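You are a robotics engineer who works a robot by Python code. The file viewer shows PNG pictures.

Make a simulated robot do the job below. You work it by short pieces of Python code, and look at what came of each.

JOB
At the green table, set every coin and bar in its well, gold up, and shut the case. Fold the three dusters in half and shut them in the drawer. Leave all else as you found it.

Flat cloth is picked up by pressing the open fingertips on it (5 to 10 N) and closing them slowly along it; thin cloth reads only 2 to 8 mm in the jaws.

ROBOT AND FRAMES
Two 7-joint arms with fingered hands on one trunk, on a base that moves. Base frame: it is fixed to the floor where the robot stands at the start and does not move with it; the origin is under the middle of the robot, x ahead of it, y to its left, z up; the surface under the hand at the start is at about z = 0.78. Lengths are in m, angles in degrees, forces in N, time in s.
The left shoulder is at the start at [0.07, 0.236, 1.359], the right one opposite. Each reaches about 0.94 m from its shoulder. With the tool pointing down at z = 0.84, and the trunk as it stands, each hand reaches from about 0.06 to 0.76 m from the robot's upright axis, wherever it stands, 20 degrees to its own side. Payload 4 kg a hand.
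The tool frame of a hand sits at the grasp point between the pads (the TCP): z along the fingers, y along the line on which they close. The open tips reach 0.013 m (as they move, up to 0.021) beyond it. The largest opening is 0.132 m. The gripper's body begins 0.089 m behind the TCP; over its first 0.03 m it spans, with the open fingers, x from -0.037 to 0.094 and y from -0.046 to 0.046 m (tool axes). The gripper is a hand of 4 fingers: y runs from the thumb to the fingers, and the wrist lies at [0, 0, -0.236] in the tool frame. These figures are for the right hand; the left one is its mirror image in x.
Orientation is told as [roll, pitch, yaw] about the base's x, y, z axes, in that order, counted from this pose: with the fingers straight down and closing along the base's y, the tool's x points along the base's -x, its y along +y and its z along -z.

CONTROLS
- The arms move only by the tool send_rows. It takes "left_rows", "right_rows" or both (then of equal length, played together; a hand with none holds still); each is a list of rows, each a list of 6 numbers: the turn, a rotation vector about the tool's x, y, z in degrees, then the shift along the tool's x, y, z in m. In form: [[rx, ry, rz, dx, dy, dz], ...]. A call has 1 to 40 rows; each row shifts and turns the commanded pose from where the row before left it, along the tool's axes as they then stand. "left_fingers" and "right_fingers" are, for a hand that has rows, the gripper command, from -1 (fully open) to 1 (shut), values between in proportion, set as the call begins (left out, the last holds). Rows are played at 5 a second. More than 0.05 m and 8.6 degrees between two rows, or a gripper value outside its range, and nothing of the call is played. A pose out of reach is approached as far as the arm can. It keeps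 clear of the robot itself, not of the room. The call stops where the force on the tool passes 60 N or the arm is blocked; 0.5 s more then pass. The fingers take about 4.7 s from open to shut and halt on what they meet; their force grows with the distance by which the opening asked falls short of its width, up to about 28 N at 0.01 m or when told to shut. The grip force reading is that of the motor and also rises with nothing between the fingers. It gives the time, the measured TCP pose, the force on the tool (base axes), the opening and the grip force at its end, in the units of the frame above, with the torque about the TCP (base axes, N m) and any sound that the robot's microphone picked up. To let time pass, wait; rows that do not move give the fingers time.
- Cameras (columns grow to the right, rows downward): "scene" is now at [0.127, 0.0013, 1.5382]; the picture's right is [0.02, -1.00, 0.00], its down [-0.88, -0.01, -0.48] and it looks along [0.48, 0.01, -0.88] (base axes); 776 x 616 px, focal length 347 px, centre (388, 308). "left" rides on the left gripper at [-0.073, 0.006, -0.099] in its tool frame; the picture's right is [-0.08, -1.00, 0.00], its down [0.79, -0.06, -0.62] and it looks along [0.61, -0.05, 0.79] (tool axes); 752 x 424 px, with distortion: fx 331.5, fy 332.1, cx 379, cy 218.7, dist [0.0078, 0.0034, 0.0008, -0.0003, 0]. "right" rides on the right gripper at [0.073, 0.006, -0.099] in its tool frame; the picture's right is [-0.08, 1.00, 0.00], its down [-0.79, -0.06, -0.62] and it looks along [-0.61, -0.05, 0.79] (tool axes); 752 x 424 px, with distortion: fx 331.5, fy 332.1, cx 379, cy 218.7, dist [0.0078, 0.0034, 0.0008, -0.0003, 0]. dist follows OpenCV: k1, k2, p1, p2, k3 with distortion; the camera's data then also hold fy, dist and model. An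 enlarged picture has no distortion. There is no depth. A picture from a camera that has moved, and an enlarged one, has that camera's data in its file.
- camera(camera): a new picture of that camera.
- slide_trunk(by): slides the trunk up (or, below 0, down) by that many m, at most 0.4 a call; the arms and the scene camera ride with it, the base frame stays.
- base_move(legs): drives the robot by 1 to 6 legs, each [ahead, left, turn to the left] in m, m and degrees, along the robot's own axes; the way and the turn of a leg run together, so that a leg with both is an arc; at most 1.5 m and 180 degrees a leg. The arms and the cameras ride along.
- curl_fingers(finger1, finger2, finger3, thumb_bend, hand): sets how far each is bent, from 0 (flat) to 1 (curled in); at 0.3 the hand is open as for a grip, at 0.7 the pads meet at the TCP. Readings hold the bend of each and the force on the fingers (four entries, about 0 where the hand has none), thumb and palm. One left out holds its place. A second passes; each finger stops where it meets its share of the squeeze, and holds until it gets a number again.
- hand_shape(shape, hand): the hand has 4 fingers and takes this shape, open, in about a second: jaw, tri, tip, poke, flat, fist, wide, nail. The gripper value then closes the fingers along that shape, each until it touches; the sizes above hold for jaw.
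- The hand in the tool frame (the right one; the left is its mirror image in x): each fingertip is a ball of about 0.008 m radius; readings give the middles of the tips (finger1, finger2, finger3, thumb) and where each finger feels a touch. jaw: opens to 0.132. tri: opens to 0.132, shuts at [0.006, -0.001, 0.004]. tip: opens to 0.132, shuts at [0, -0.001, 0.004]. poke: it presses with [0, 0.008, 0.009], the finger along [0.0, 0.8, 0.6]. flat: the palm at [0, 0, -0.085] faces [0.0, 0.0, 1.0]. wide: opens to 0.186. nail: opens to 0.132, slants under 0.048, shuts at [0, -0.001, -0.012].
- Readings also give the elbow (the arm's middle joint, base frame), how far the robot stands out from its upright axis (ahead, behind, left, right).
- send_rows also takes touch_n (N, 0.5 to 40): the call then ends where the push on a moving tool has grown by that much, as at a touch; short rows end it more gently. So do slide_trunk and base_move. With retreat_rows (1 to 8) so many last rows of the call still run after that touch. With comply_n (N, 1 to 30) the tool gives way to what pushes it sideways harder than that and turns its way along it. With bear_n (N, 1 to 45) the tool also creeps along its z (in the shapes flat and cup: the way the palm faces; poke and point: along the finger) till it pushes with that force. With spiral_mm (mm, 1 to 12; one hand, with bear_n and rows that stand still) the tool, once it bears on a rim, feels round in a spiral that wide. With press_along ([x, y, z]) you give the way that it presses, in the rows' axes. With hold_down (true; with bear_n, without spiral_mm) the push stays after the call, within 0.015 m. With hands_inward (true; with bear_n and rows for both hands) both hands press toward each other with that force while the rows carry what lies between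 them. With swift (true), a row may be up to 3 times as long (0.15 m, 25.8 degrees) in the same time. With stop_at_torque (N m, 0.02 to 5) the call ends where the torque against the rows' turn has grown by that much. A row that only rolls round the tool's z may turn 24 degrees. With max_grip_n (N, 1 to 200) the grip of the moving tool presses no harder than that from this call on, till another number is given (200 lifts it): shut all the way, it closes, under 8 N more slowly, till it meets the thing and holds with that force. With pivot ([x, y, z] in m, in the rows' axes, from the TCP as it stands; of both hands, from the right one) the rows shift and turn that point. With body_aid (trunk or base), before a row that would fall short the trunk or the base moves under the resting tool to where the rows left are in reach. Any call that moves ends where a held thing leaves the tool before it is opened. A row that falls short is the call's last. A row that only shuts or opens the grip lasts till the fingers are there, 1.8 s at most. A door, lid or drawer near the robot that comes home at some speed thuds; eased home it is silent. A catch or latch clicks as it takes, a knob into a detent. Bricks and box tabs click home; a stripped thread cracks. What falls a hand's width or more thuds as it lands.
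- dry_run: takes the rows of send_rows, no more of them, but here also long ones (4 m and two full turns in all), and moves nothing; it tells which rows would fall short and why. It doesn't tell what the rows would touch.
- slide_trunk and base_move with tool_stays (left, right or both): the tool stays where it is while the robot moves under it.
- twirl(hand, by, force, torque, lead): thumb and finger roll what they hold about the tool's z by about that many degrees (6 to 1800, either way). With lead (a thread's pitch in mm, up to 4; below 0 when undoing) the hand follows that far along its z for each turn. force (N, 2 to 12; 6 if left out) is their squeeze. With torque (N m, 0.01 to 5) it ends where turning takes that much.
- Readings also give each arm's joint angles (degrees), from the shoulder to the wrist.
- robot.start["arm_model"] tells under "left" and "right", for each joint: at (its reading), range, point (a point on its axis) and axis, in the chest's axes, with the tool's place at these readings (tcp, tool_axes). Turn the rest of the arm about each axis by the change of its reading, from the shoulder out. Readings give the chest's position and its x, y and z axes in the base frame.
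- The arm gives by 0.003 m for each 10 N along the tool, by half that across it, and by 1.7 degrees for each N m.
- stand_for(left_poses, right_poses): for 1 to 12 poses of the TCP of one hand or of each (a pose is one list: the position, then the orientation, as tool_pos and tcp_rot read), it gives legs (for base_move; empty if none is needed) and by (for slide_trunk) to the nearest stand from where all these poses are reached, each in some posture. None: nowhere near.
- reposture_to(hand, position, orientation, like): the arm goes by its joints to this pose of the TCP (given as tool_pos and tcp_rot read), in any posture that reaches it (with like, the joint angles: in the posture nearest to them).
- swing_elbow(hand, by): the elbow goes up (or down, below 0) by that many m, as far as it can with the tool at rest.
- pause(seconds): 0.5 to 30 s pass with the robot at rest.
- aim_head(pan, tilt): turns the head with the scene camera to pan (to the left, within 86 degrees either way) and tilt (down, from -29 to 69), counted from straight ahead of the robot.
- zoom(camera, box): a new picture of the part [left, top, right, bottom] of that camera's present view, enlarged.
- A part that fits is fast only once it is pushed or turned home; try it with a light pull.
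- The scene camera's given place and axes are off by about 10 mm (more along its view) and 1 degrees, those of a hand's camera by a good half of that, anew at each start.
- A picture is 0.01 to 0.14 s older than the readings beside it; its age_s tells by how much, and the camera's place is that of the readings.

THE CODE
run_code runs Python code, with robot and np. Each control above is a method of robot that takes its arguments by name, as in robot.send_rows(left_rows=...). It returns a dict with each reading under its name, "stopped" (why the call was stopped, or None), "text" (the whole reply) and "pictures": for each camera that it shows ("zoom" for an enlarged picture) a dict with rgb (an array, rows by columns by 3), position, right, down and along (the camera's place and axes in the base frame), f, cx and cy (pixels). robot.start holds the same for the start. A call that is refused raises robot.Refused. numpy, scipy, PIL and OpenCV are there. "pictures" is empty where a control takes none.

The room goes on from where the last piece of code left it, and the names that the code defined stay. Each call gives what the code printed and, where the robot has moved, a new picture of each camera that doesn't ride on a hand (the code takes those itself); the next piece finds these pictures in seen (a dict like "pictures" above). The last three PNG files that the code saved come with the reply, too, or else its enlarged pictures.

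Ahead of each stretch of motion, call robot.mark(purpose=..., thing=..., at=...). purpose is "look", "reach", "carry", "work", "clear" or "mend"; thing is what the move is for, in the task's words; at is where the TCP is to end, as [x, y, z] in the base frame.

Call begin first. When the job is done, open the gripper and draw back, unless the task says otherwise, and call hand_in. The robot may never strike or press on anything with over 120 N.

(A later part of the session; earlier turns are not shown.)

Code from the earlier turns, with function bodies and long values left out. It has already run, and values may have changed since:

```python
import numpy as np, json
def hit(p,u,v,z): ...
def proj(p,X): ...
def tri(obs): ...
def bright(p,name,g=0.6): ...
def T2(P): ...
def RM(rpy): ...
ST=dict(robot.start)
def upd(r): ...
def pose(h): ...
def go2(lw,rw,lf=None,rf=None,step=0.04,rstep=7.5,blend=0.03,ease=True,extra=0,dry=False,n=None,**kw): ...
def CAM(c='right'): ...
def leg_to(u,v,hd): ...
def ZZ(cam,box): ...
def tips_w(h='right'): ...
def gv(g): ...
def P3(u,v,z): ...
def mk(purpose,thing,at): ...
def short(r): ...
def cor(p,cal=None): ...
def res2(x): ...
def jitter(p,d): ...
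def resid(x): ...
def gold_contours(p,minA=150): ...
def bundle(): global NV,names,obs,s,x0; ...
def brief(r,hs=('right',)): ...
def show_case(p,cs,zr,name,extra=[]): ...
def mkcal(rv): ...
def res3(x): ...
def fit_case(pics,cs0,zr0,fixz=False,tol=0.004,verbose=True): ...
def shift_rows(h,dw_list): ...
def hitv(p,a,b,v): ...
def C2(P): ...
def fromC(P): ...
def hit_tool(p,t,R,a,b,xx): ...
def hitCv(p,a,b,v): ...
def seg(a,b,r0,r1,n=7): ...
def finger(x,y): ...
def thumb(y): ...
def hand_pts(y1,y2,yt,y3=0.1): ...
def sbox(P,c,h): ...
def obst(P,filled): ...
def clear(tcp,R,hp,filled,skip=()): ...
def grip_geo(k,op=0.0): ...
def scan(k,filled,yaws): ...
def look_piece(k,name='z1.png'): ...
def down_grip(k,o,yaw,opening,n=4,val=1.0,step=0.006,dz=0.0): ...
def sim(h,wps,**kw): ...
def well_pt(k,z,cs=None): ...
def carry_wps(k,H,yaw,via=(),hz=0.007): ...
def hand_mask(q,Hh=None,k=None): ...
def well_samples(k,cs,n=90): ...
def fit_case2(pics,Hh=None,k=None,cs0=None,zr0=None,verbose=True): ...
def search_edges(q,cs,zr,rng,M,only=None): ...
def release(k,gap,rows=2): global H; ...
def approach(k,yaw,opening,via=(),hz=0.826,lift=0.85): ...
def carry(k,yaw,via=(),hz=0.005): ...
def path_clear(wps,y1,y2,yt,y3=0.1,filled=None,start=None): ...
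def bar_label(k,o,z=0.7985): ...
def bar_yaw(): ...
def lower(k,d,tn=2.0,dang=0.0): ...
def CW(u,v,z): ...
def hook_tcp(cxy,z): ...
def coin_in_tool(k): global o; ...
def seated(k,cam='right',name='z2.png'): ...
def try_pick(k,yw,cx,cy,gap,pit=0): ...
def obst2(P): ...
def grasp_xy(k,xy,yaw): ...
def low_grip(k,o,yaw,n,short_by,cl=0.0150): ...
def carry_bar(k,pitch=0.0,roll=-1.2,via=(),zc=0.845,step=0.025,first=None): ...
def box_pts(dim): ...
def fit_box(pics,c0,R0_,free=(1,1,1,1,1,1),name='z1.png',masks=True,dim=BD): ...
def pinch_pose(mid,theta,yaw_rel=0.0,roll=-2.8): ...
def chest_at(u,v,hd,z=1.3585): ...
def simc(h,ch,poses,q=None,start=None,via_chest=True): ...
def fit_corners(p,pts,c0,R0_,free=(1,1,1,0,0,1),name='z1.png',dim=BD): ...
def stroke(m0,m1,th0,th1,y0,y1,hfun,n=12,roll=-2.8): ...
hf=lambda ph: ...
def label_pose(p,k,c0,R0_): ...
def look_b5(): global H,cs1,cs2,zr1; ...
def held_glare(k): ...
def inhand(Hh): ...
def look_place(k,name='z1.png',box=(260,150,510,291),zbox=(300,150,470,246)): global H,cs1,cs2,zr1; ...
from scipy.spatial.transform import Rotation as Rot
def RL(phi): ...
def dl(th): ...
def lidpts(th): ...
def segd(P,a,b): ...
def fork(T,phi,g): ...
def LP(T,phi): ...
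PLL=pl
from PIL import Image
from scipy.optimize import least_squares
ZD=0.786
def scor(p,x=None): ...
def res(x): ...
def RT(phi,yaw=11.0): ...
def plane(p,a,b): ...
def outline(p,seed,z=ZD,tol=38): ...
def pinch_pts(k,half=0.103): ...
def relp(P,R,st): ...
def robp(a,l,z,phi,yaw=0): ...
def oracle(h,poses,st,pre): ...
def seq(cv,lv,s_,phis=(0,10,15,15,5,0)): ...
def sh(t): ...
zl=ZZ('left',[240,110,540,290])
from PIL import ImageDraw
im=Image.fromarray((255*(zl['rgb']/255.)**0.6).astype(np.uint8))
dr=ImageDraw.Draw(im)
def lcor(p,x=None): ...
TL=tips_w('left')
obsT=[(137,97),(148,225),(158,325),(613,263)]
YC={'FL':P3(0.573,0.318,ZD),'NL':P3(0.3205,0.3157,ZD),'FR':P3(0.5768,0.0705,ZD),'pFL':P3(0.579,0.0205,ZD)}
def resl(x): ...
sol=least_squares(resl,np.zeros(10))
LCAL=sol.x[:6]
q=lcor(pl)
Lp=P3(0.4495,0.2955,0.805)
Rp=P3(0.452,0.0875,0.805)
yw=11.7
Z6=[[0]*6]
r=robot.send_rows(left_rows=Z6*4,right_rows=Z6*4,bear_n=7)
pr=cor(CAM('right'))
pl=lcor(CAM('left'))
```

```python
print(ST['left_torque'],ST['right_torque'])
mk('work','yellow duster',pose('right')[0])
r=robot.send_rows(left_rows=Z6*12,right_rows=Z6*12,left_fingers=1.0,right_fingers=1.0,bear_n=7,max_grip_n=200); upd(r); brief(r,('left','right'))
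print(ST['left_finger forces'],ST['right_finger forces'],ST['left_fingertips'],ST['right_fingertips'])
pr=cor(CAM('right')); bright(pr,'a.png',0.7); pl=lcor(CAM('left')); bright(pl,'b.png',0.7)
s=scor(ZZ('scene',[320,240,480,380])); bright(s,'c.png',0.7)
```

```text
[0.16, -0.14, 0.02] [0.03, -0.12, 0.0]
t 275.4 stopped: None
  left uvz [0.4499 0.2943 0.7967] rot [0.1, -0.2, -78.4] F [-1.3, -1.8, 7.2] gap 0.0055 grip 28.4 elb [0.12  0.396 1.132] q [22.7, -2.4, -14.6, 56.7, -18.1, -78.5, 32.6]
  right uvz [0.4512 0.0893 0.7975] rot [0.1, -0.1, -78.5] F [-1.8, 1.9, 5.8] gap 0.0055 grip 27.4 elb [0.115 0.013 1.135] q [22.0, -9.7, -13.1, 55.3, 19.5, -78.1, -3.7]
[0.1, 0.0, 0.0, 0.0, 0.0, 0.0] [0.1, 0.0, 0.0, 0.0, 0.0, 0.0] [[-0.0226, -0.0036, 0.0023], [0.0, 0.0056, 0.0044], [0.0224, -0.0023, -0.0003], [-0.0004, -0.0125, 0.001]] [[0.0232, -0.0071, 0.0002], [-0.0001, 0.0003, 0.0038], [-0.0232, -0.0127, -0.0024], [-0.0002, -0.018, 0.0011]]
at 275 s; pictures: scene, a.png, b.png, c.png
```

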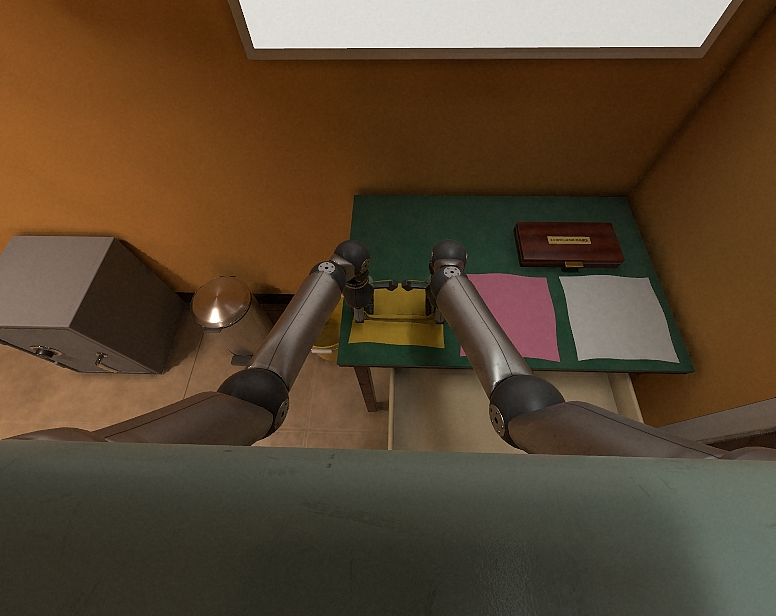

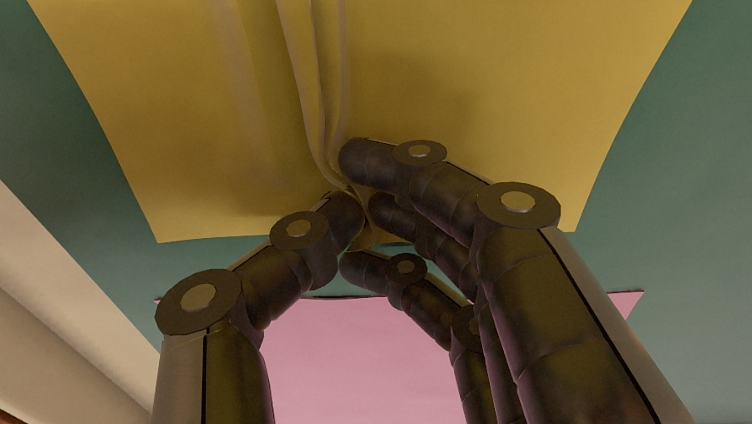

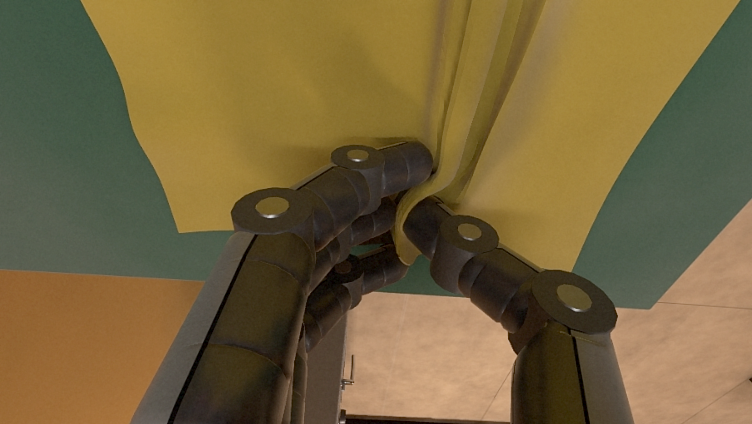

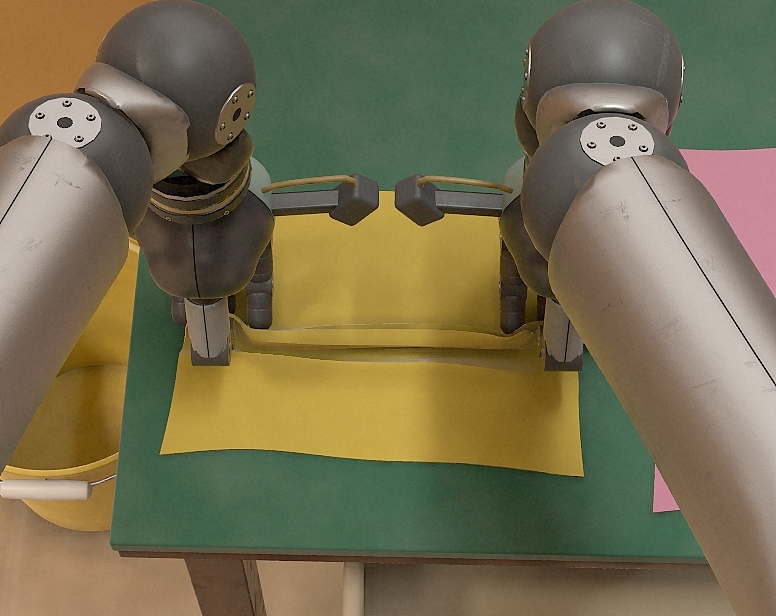

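```python
print('R',[np.round(T2(hit(pr,a,b,ZD)),4) for a,b in [(158,243),(575,231),(28,0),(692,0)]])
print('L',[np.round(T2(hit(pl,a,b,ZD)),4) for a,b in [(178,232),(575,262),(81,0),(739,0)]])
print('S',[np.round(T2(hit(s,a,b,ZD)),4) for a,b in [(160,454),(584,476),(385,191),(385,460)]])
PL_,RL_=pose('left'); PR_,RR_=pose('right'); cl=T2(PL_); cr=T2(PR_)
lw=[(P3(cl[0],cl[1]+0.002,0.83),RL_),(P3(cl[0]-0.005,cl[1]+0.002,0.925),RT(0,11))]
rw=[(P3(cr[0],cr[1]-0.002,0.83),RR_),(P3(cr[0]-0.002,cr[1]-0.002,0.925),RT(0,11))]
print(short(go2(lw,rw,dry=True)))
mk('work','yellow duster',rw[-1][0])
r=go2(lw,rw,step=0.014)
pr=cor(CAM('right')); bright(pr,'a.png',0.7); pl=lcor(CAM('left')); bright(pl,'b.png',0.7)
s=scor(ZZ('scene',[320,220,480,380])); bright(s,'c.png',0.7)
```

```text
R [array([0.3479, 0.0723, 0.786 ]), array([0.5323, 0.0678, 0.786 ]), array([0.3563, 0.1627, 0.786 ]), array([0.5387, 0.1511, 0.786 ])]
L [array([0.5393, 0.317 , 0.786 ]), array([0.361 , 0.3186, 0.786 ]), array([0.5426, 0.2337, 0.786 ]), array([0.3621, 0.2173, 0.786 ])]
S [array([0.3565, 0.3209, 0.786 ]), array([0.3483, 0.0713, 0.786 ]), array([0.5428, 0.1903, 0.786 ]), array([0.3557, 0.1878, 0.786 ])]
every row is in reach
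t 277.9 stopped: None
  left uvz [0.4445 0.2949 0.9208] rot [0.2, 0.0, -78.9] F [1.4, -6.7, 0.0] gap 0.0022 grip 27.9 elb [0.095 0.375 1.123] q [18.3, -6.7, -7.1, 81.6, -22.0, -101.1, 30.4]
  right uvz [0.4487 0.087  0.9216] rot [0.1, 0.4, -79.1] F [-1.5, 6.6, 0.0] gap 0.0043 grip 27.7 elb [ 0.107 -0.018  1.126] q [20.4, -3.7, -21.7, 79.9, 24.3, -100.7, -1.9]
at 279 s; pictures: scene, a.png, b.png, c.png
```

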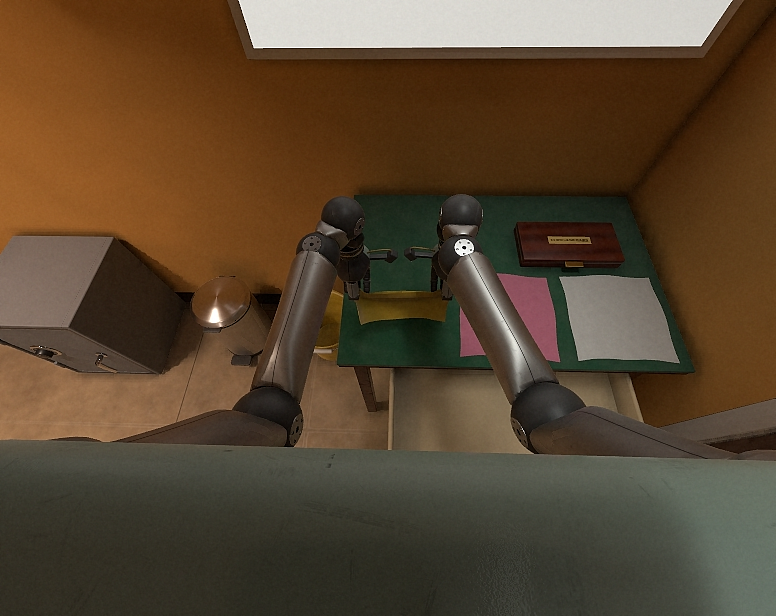

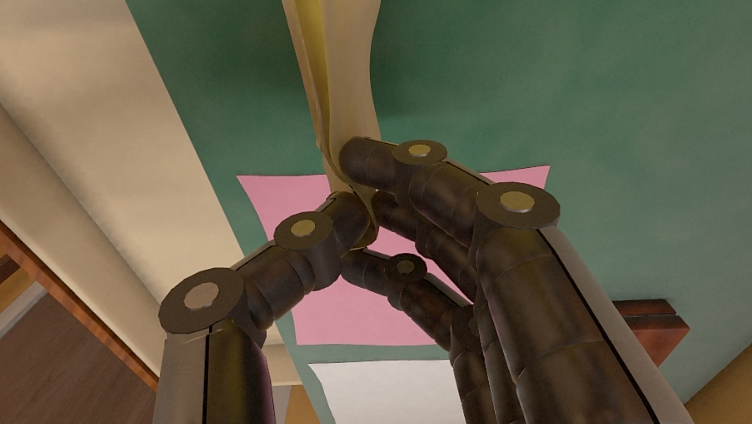

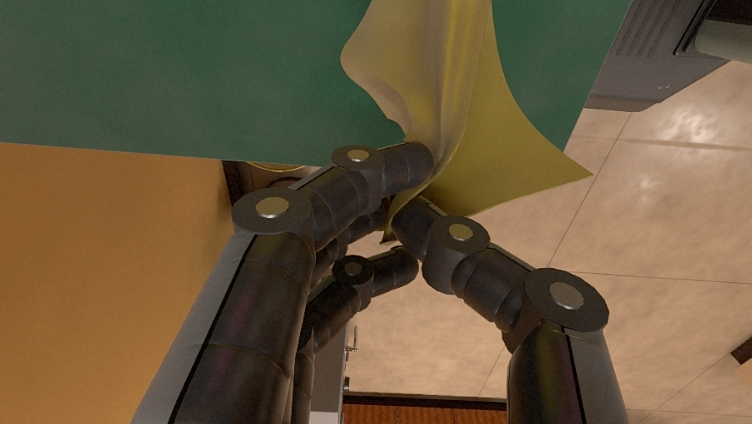

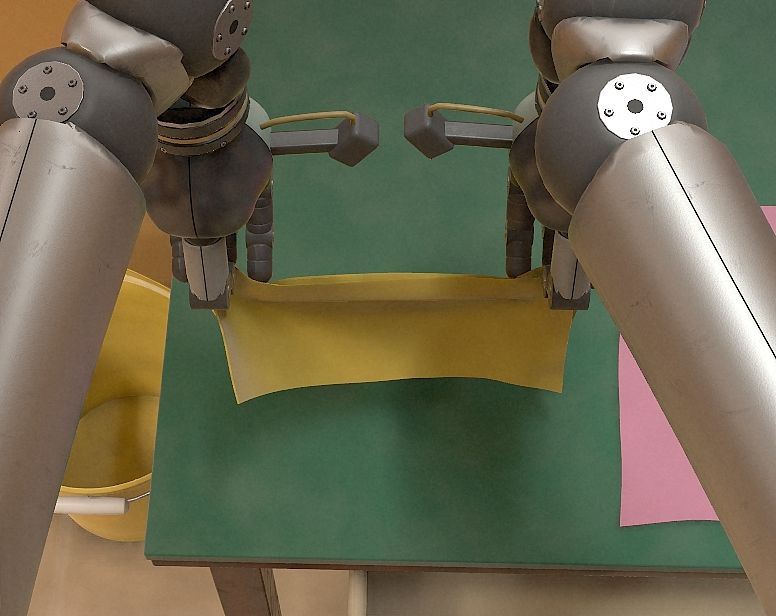

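```python
def laypath(cv,half=0.102,du=0.0,dv=0.0,zf=0.695):
    pts=[(0.30,0.915,6),(0.20,0.895,8),(0.125,0.84,5),(0.115,0.785,2),(0.17,0.735,0),(0.222,zf,0)]
    return [[(P3(u+du,cv+dv+s_*half,z),RT(ph)) for u,z,ph in pts] for s_ in (1,-1)]
for bu in (-0.15,-0.19):
    lw,rw=laypath(0.191,du=-0.11-bu)
    print(bu,short(go2(lw,rw,step=0.025,dry=True)))
    for i in range(1,7): print('   ',sim('left',lw[:i])[0],sim('right',rw[:i])[0])
print(ST['robot x, y, heading'],T2(np.array(ST['chest position'])))
```

```text
-0.15 every row is in reach
    [ -1.  -2. -13. 105. -24. -99.  36.] [  4.   7. -33. 104.  29. -99.   6.]
    [-15.   8. -21. 118. -23. -93.  46.] [ -7.  18. -45. 116.  32. -94.  15.]
    [-20.  19. -31. 115. -21. -84.  56.] [-16.  19. -47. 114.  34. -85.  16.]
    [-18.  19. -33. 105. -20. -78.  56.] [-21.  11. -37. 104.  28. -78.  10.]
    [ -9.  12. -29.  88. -22. -74.  52.] [-14.   1. -26.  88.  20. -74.   7.]
    [  1.   9. -30.  72. -21. -67.  50.] [ -5.  -4. -20.  71.  15. -68.   6.]
-0.19 every row is in reach
    [  5.  -3. -12.  98. -23. -98.  35.] [  8.   3. -30.  97.  28. -98.   3.]
    [-10.   5. -19. 112. -23. -94.  42.] [ -4.  13. -40. 111.  31. -94.  10.]
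    [-17.  13. -26. 112. -21. -86.  50.] [-13.  14. -41. 110.  33. -86.  11.]
    [-15.  13. -28. 101. -20. -80.  50.] [-17.   7. -33. 100.  28. -80.   6.]
    [ -5.   8. -26.  83. -21. -74.  47.] [ -9.  -2. -23.  83.  21. -74.   3.]
    [  6.   5. -27.  65. -19. -66.  44.] [  1.  -7. -17.  64.  16. -67.   3.]
[-0.1458, 0.1606, 11.4] [-0.107   0.1832  1.4396]
at 279 s; pictures: scene
```

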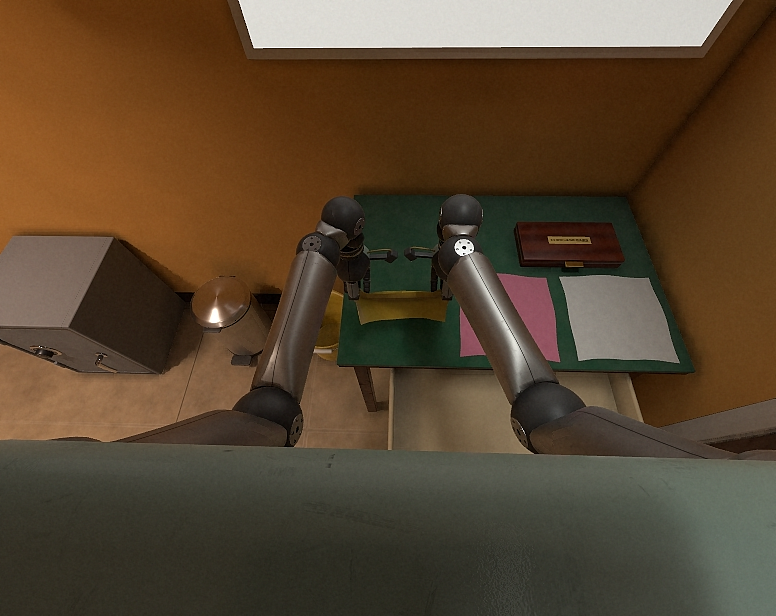

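```python
def RT2(phi,roll,yaw=11.0): return Rot.from_euler('z',yaw,degrees=True).as_matrix()@Rot.from_euler('x',roll,degrees=True).as_matrix()@Rot.from_euler('y',-phi,degrees=True).as_matrix()@RM([0,0,-90])
def both(pts,cv,half=0.102,roll=3,dvl=0.0):
    return [[(P3(u,cv+s_*half,z),RT2(ph,-s_*roll)) for u,z,ph in pts] for s_ in (1,-1)]
mk('carry','yellow duster',P3(0.222,0.04-0.102,0.695))
r=robot.base_move(legs=[leg_to(-0.17,0.037,11)]); upd(r); brief(r,('left','right'))
lw,rw=both([(0.29,0.915,5),(0.20,0.895,7),(0.128,0.845,5),(0.115,0.79,2)],0.042)
d=short(go2(lw,rw,step=0.025,dry=True)); print(d)
if d.startswith('every') and r['stopped'] is None:
    r=go2(lw,rw,step=0.025)
pr=cor(CAM('right')); bright(pr,'a.png',0.7); pl=lcor(CAM('left')); bright(pl,'b.png',0.7)
s=scor(ZZ('scene',[290,310,510,470])); bright(s,'c.png',0.7)
```

```text
t 281.4 stopped: None
  left uvz [0.3874 0.1391 0.921 ] rot [0.2, 0.1, -79.3] F [1.5, -6.8, 0.0] gap 0.0022 grip 27.8 elb [0.039 0.222 1.123] q [18.3, -6.7, -7.2, 81.7, -22.0, -101.2, 30.5]
  right uvz [ 0.3903 -0.0685  0.9215] rot [0.1, 0.4, -79.6] F [-1.4, 7.1, 0.3] gap 0.0043 grip 28.2 elb [ 0.049 -0.17   1.126] q [20.5, -3.8, -21.7, 79.8, 24.3, -100.8, -1.9]
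every row is in reach
t 285.4 stopped: None
  left uvz [0.1147 0.1444 0.7909] rot [2.0, -3.0, -78.9] F [0.2, -2.4, -0.1] gap 0.0018 grip 28.1 elb [-0.196  0.328  1.111] q [-21.4, 12.0, -23.0, 105.9, -18.7, -77.9, 44.6]
  right uvz [ 0.1144 -0.0585  0.7902] rot [2.1, 2.9, -79.2] F [-0.7, 2.7, -0.1] gap 0.004 grip 28.1 elb [-0.207 -0.219  1.108] q [-22.2, 5.1, -30.0, 104.1, 25.4, -77.8, 4.4]
at 286 s; pictures: scene, a.png, b.png, c.png
```

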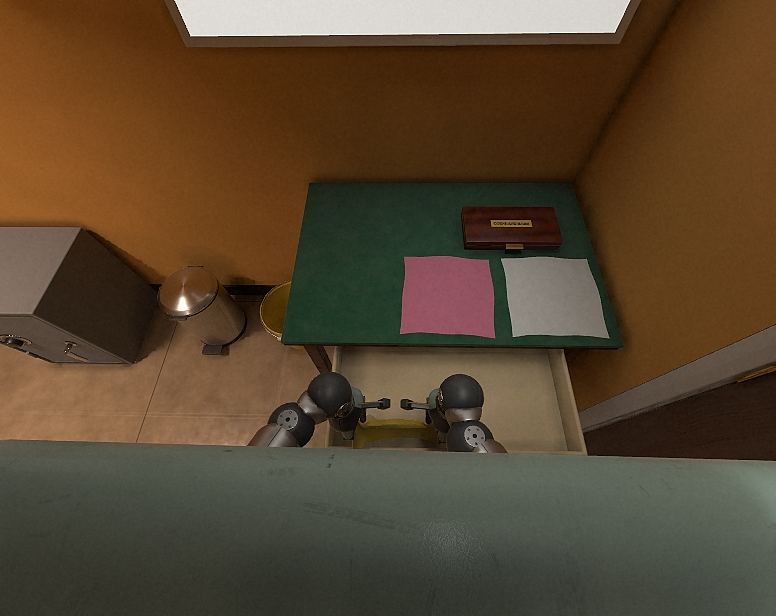

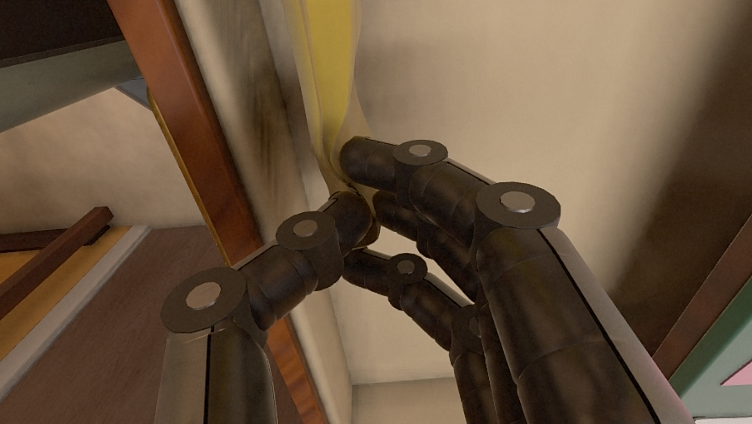

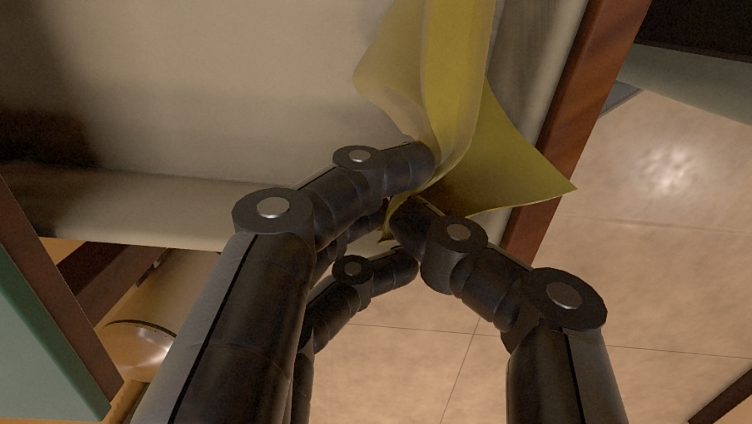

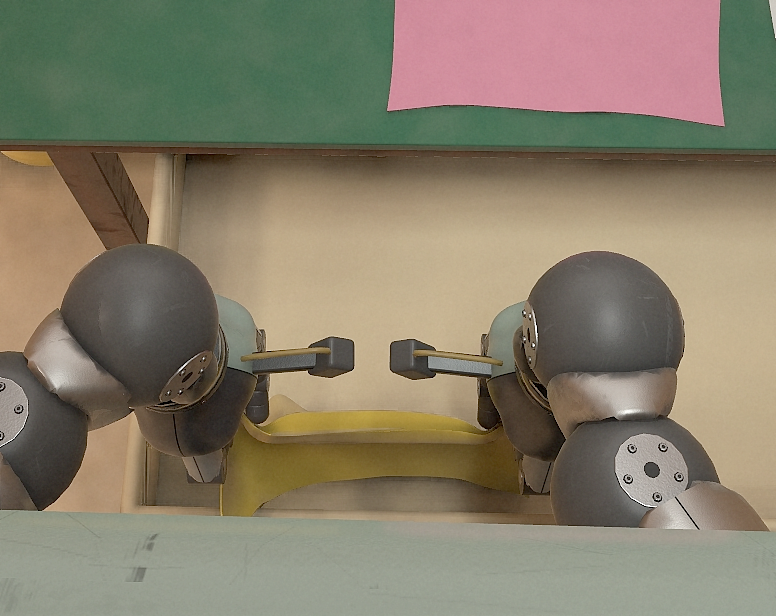

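```python
lw,rw=both([(0.116,0.773,2),(0.165,0.753,3),(0.20,0.725,4),(0.232,0.697,5)],0.042)
d=short(go2(lw,rw,step=0.014,blend=0.012,dry=True)); print(d)
r=go2(lw,rw,step=0.014,blend=0.012)
pr=cor(CAM('right')); bright(pr,'a.png',0.7); pl=lcor(CAM('left')); bright(pl,'b.png',0.7)
s=scor(ZZ('scene',[290,310,510,470])); bright(s,'c.png',0.7)
```

```text
every row is in reach
t 288.7 stopped: None
  left uvz [0.2318 0.144  0.6966] rot [4.7, -3.2, -79.0] F [0.0, -2.1, -0.3] gap 0.0018 grip 27.8 elb [-0.072  0.303  1.094] q [-0.5, 8.2, -26.3, 72.6, -16.6, -61.7, 42.5]
  right uvz [ 0.2316 -0.0593  0.6967] rot [4.6, 2.9, -79.1] F [-0.6, 2.2, 0.2] gap 0.004 grip 28.3 elb [-0.098 -0.152  1.095] q [-4.7, -7.3, -14.5, 71.1, 14.1, -62.3, 0.8]
at 289 s; pictures: scene, a.png, b.png, c.png
```

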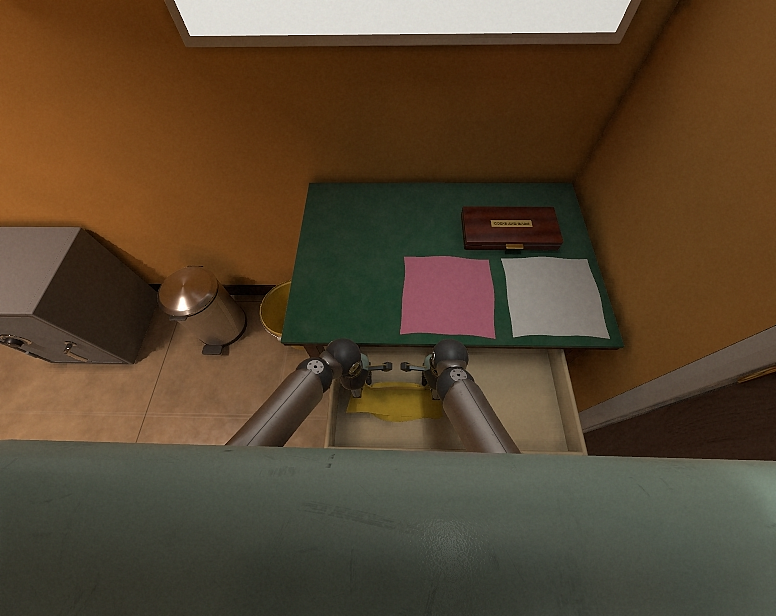

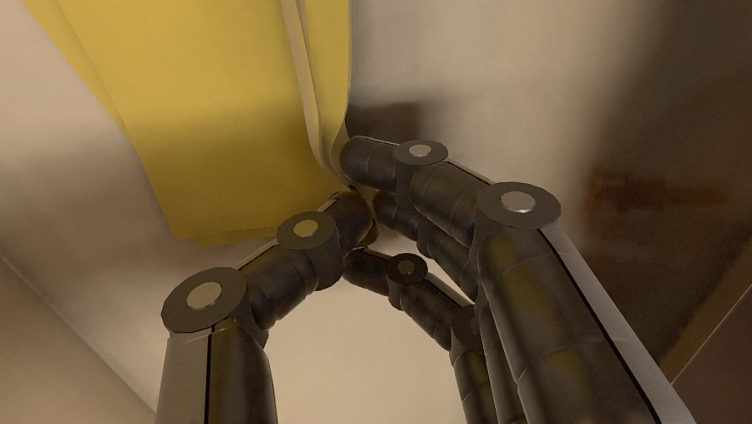

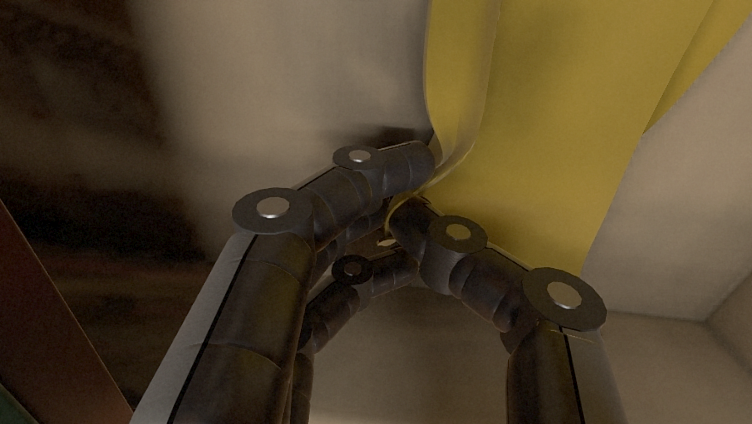

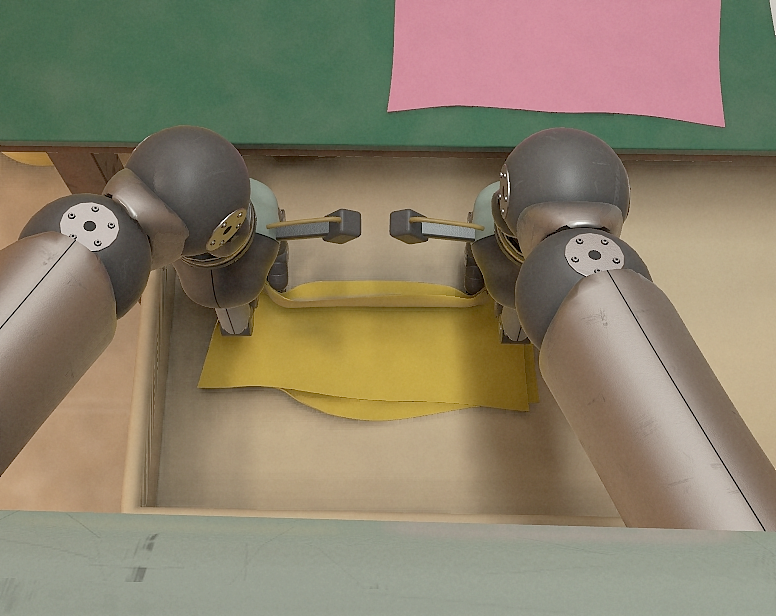

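```python
s=scor(ZZ('scene',[335,375,415,435])); bright(s,'c.png',0.8)
z=lcor(ZZ('left',[420,0,752,300])); bright(z,'b.png',0.6)
z=lcor(ZZ('left',[330,150,470,290])); bright(z,'a.png',0.45)
```

```text
at 289 s; pictures: c.png, b.png, a.png
```

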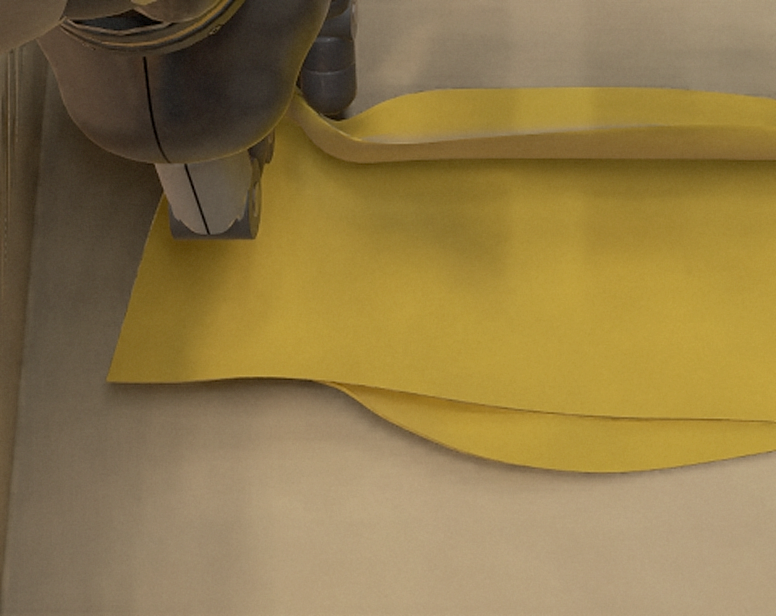

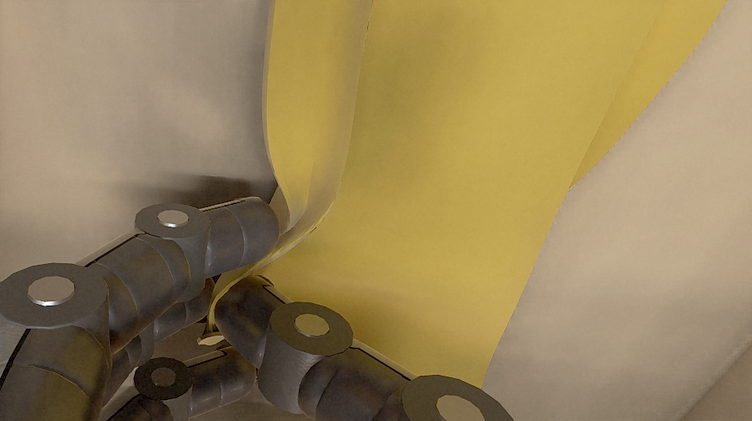

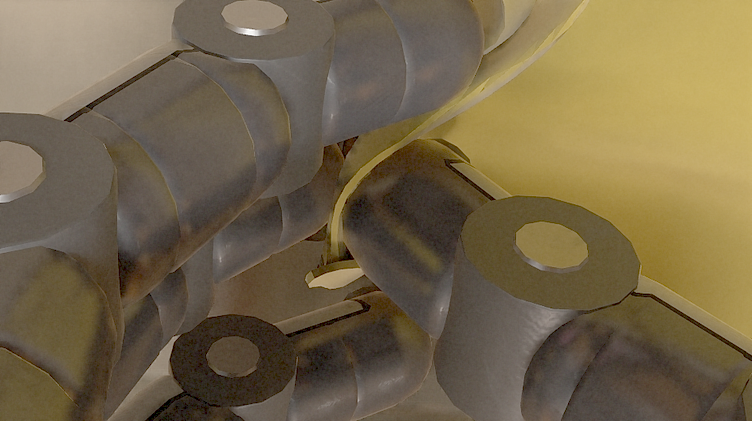

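```python
lw,rw=both([(0.238,0.691,6)],0.042)
r=go2(lw,rw,n=2,touch_n=3)
mk('clear','yellow duster',P3(0.22,-0.06,0.76))
r=robot.send_rows(left_rows=Z6*3,right_rows=Z6*3,left_fingers=gv(0.03),right_fingers=gv(0.03)); upd(r); brief(r,('left','right'))
pr=cor(CAM('right')); bright(pr,'a.png',0.7); pl=lcor(CAM('left')); bright(pl,'b.png',0.7)
s=scor(ZZ('scene',[330,350,470,450])); bright(s,'c.png',0.8)
```

```text
t 289.6 stopped: None
  left uvz [0.2382 0.1433 0.6907] rot [6.3, -3.0, -78.9] F [-0.1, -1.8, -0.1] gap 0.0018 grip 28.1 elb [-0.068  0.305  1.094] q [0.4, 8.6, -28.3, 71.0, -14.3, -59.3, 42.2]
  right uvz [ 0.2388 -0.0603  0.6911] rot [6.3, 3.2, -78.6] F [-0.7, 2.2, 0.2] gap 0.004 grip 27.8 elb [-0.096 -0.152  1.095] q [-4.4, -7.4, -13.6, 69.7, 12.8, -59.5, 0.7]
t 291.7 stopped: None
  left uvz [0.239  0.1431 0.6903] rot [6.3, -3.0, -79.0] F [0.0, -0.1, 0.1] gap 0.031 grip 0.0 elb [-0.067  0.304  1.094] q [0.5, 8.5, -28.3, 70.8, -14.2, -59.3, 42.2]
  right uvz [ 0.2386 -0.0607  0.6912] rot [6.3, 3.2, -78.5] F [0.1, 0.2, 0.3] gap 0.0302 grip 0.0 elb [-0.096 -0.152  1.095] q [-4.4, -7.4, -13.6, 69.7, 12.7, -59.5, 0.7]
at 292 s; pictures: scene, a.png, b.png, c.png
```

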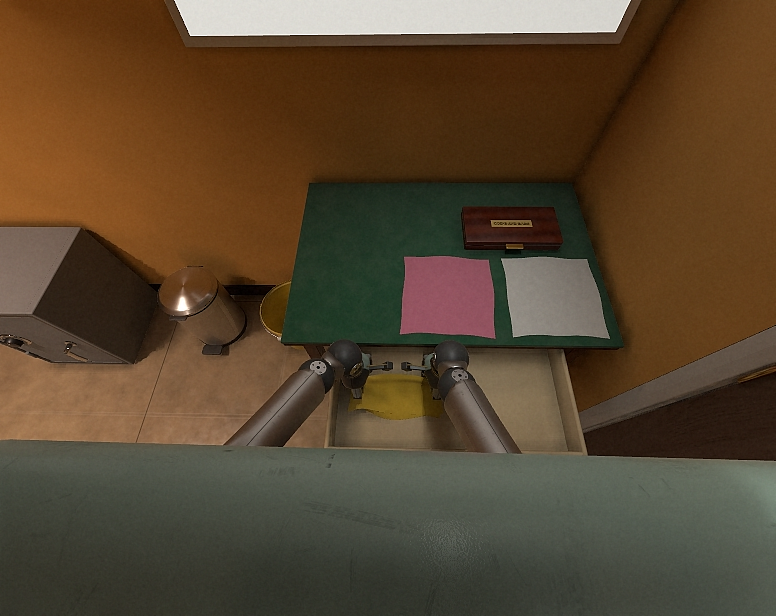

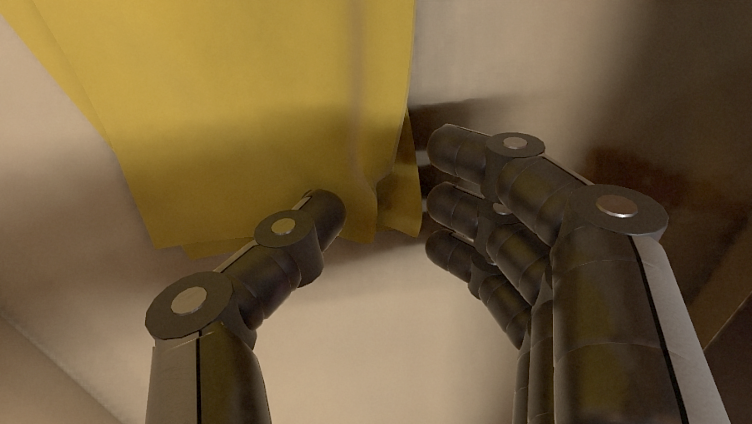

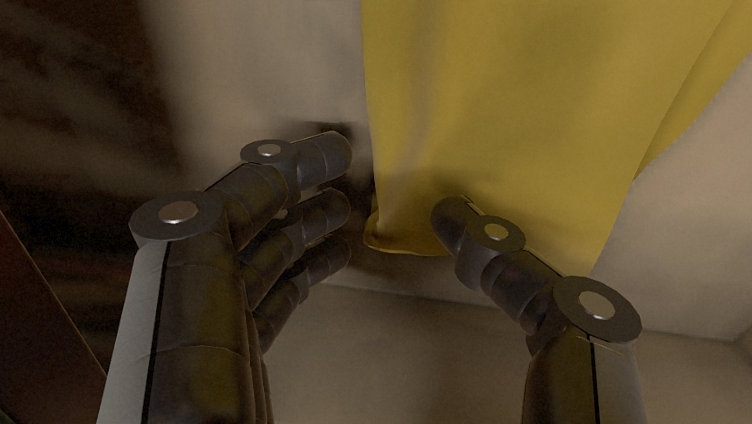

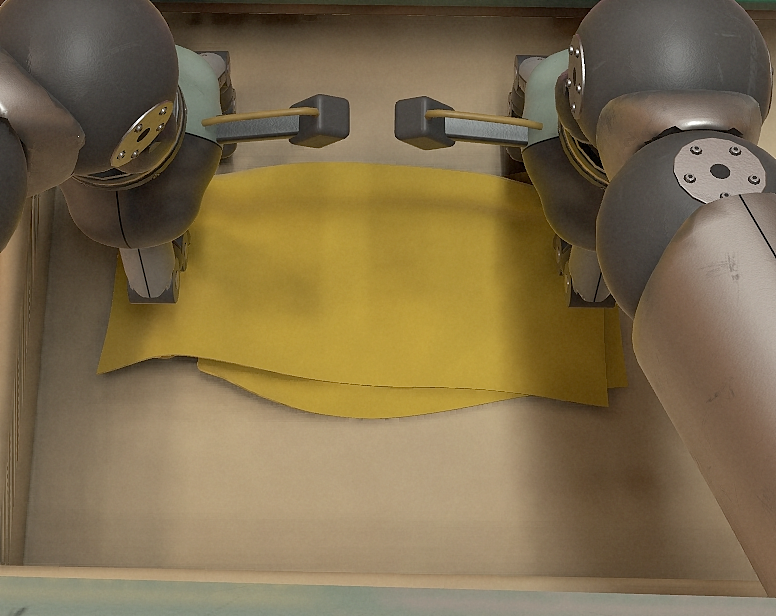

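```python
s2=scor(ZZ('scene',[342,395,382,427])); bright(s2,'c.png',0.8)
z=lcor(ZZ('left',[340,170,520,290])); bright(z,'a.png',0.45)
z2=lcor(ZZ('left',[540,60,752,290])); bright(z2,'b.png',0.5)
for nm,q in [('topNL',(97,374)),('kink',(198,365)),('topNR',(608,406)),('lowNR',(627,386)),('lowmid',(360,418)),('topmid',(360,385)),('fold',(360,163))]: print(nm,np.round(T2(hit(s,q[0],q[1],0.674)),4))
```

```text
topNL [0.1478 0.17   0.674 ]
kink [0.153  0.1213 0.674 ]
topNR [ 0.1373 -0.0758  0.674 ]
lowNR [ 0.1468 -0.0854  0.674 ]
lowmid [0.1296 0.0426 0.674 ]
topmid [0.145  0.0428 0.674 ]
fold [0.255  0.0441 0.674 ]
at 292 s; pictures: c.png, a.png, b.png
```

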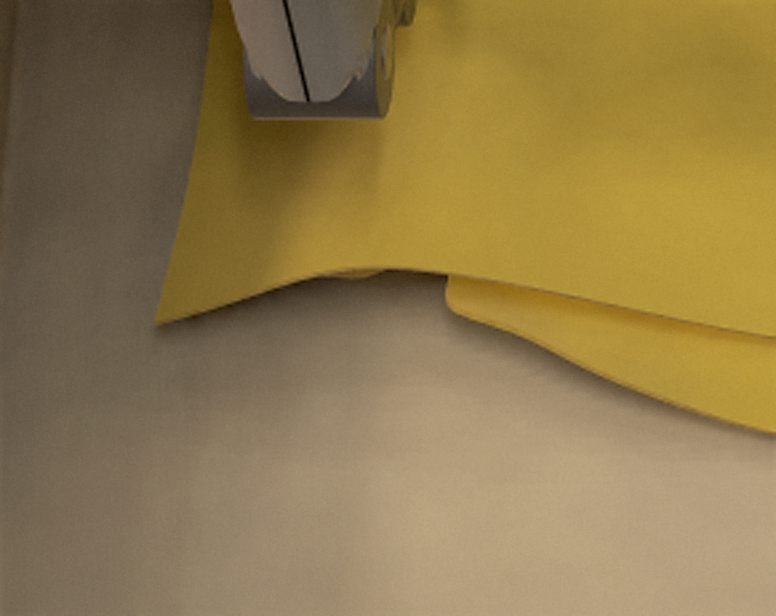

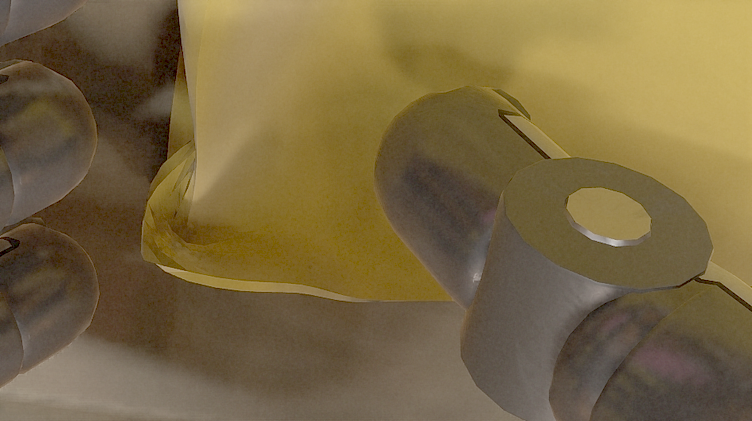

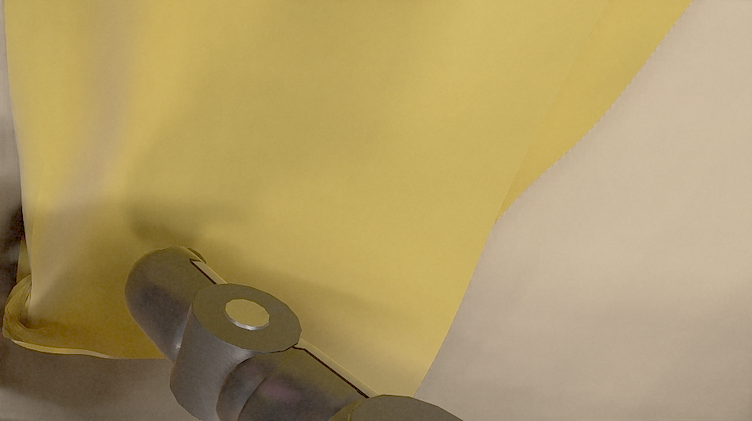

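```python
for z_ in (0.676,0.682):
    print(z_,'R',[np.round(T2(hit(pr,a,b,z_)),4).tolist() for a,b in [(415,20),(408,105),(420,190),(418,236),(376,200),(374,243)]])
    print(z_,'L',[np.round(T2(hit(pl,a,b,z_)),4).tolist() for a,b in [(362,20),(368,120),(375,190),(364,243)]])
print(np.round([T2(t) for t in tips_w('right')],4)); print(np.round([T2(t) for t in tips_w('left')],4))
z=cor(ZZ('right',[300,90,500,270])); bright(z,'a.png',0.5)
# floor height from the lower right corner seen in two views
print(np.round(T2(tri([(pr,157,248),(s,608,406)])[0]),4),np.round(T2(tri([(pr,188,258),(s,627,386)])[0]),4))
```

```text
0.676 R [[0.2529, 0.0015, 0.676], [0.2502, -0.024, 0.676], [0.2544, -0.0593, 0.676], [0.2535, -0.0834, 0.676], [0.2359, -0.0617, 0.676], [0.2332, -0.0844, 0.676]]
0.676 L [[0.2559, 0.0799, 0.676], [0.2519, 0.1106, 0.676], [0.247, 0.1391, 0.676], [0.2498, 0.1675, 0.676]]
0.682 R [[0.2518, 0.002, 0.682], [0.2492, -0.0222, 0.682], [0.2532, -0.0557, 0.682], [0.2523, -0.0786, 0.682], [0.2356, -0.0579, 0.682], [0.233, -0.0795, 0.682]]
0.682 L [[0.255, 0.0794, 0.682], [0.2512, 0.1087, 0.682], [0.2466, 0.1357, 0.682], [0.2493, 0.1627, 0.682]]
[[ 0.2619 -0.0377  0.6903]
 [ 0.2628 -0.0604  0.6891]
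 [ 0.2624 -0.0833  0.688 ]
 [ 0.2145 -0.0604  0.6847]]
[[0.2619 0.1204 0.6887]
 [0.2631 0.1437 0.688 ]
 [0.2629 0.1658 0.6867]
 [0.2135 0.1424 0.684 ]]
[ 0.138  -0.0763  0.671 ] [ 0.1475 -0.0857  0.6694]
at 292 s; pictures: a.png
```

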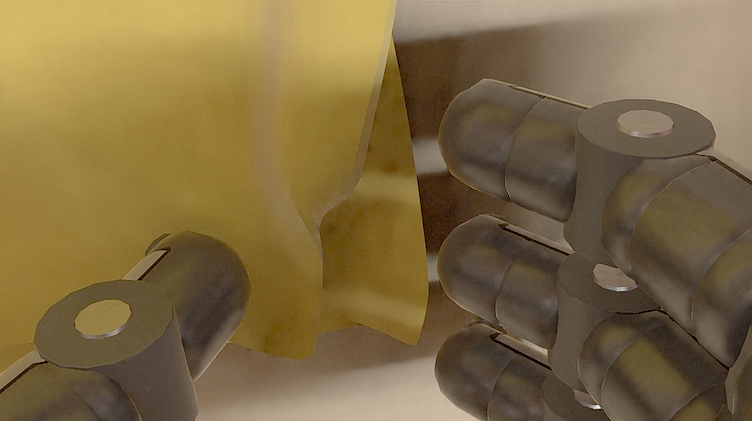

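```python
lw=[(P3(0.237,0.1435,0.687),RT2(0,-1.5))]; rw=[(P3(0.239,-0.0605,0.687),RT2(0,1.5))]
mk('mend','yellow duster',rw[0][0])
r=go2(lw,rw,n=2)
r=robot.send_rows(left_rows=Z6*3,right_rows=Z6*3,bear_n=4); upd(r); brief(r,('left','right')); print(ST['left_finger forces'],ST['right_finger forces'],ST['left_torque'],ST['right_torque'])
rows=[[0,0,0,0,-0.0016,0]]*5+Z6*3
r=robot.send_rows(left_rows=rows,right_rows=rows,left_fingers=1.0,right_fingers=1.0,bear_n=4,max_grip_n=10); upd(r); brief(r,('left','right'))
print(ST['left_fingertips'],ST['right_fingertips'])
pr=cor(CAM('right')); bright(pr,'a.png',0.6); pl=lcor(CAM('left')); bright(pl,'b.png',0.6)
s=scor(ZZ('scene',[330,350,470,450])); bright(s,'c.png',0.8)
```

```text
t 292.5 stopped: None
  left uvz [0.2362 0.144  0.6867] rot [0.0, -1.4, -79.1] F [-0.1, 0.3, -0.2] gap 0.031 grip 0.2 elb [-0.048  0.287  1.095] q [3.6, 5.4, -25.0, 65.7, -18.2, -64.8, 41.6]
  right uvz [ 0.2399 -0.0604  0.6872] rot [0.2, 1.4, -79.3] F [0.1, -0.2, -0.1] gap 0.0302 grip 0.0 elb [-0.066 -0.148  1.097] q [0.6, -7.9, -14.7, 63.8, 14.9, -65.0, 1.3]
t 293.7 stopped: None
  left uvz [0.2373 0.1441 0.6826] rot [0.1, -1.4, -79.1] F [0.0, 0.0, 0.1] gap 0.031 grip 0.0 elb [-0.044  0.286  1.096] q [4.2, 5.3, -25.3, 64.2, -17.8, -63.9, 41.4]
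  right uvz [ 0.239  -0.0601  0.6842] rot [0.0, 1.4, -79.2] F [-0.3, -0.1, 4.6] gap 0.0302 grip 0.0 elb [-0.064 -0.147  1.098] q [1.0, -8.0, -14.4, 62.7, 14.6, -64.5, 1.4]
[0.0, 0.0, 0.0, 0.1, 0.0, 0.1] [0.1, 0.0, 0.0, 0.0, 0.0, 0.0] [0.0, 0.0, -0.01] [-0.05, 0.13, 0.01]
t 295.8 stopped: None
  left uvz [0.2299 0.1432 0.6818] rot [0.2, -1.4, -79.1] F [0.9, -0.4, 5.2] gap 0.0 grip 8.1 elb [-0.05   0.288  1.095] q [3.2, 5.6, -25.7, 65.3, -17.4, -63.9, 41.6]
  right uvz [ 0.2317 -0.06    0.6844] rot [0.1, 1.4, -79.2] F [-0.2, 1.5, 3.0] gap 0.0 grip 9.9 elb [-0.072 -0.148  1.097] q [-0.3, -7.8, -14.8, 64.2, 14.9, -64.7, 1.3]
[[-0.0234, 0.0031, 0.0057], [0.0004, 0.0094, 0.0056], [0.0233, 0.0008, 0.0054], [-0.0002, -0.011, 0.0047]] [[0.0227, -0.0004, 0.0039], [-0.0001, 0.0072, 0.0073], [-0.0236, 0.0011, 0.0027], [0.0003, -0.0115, 0.0039]]
at 296 s; pictures: scene, a.png, b.png, c.png
```

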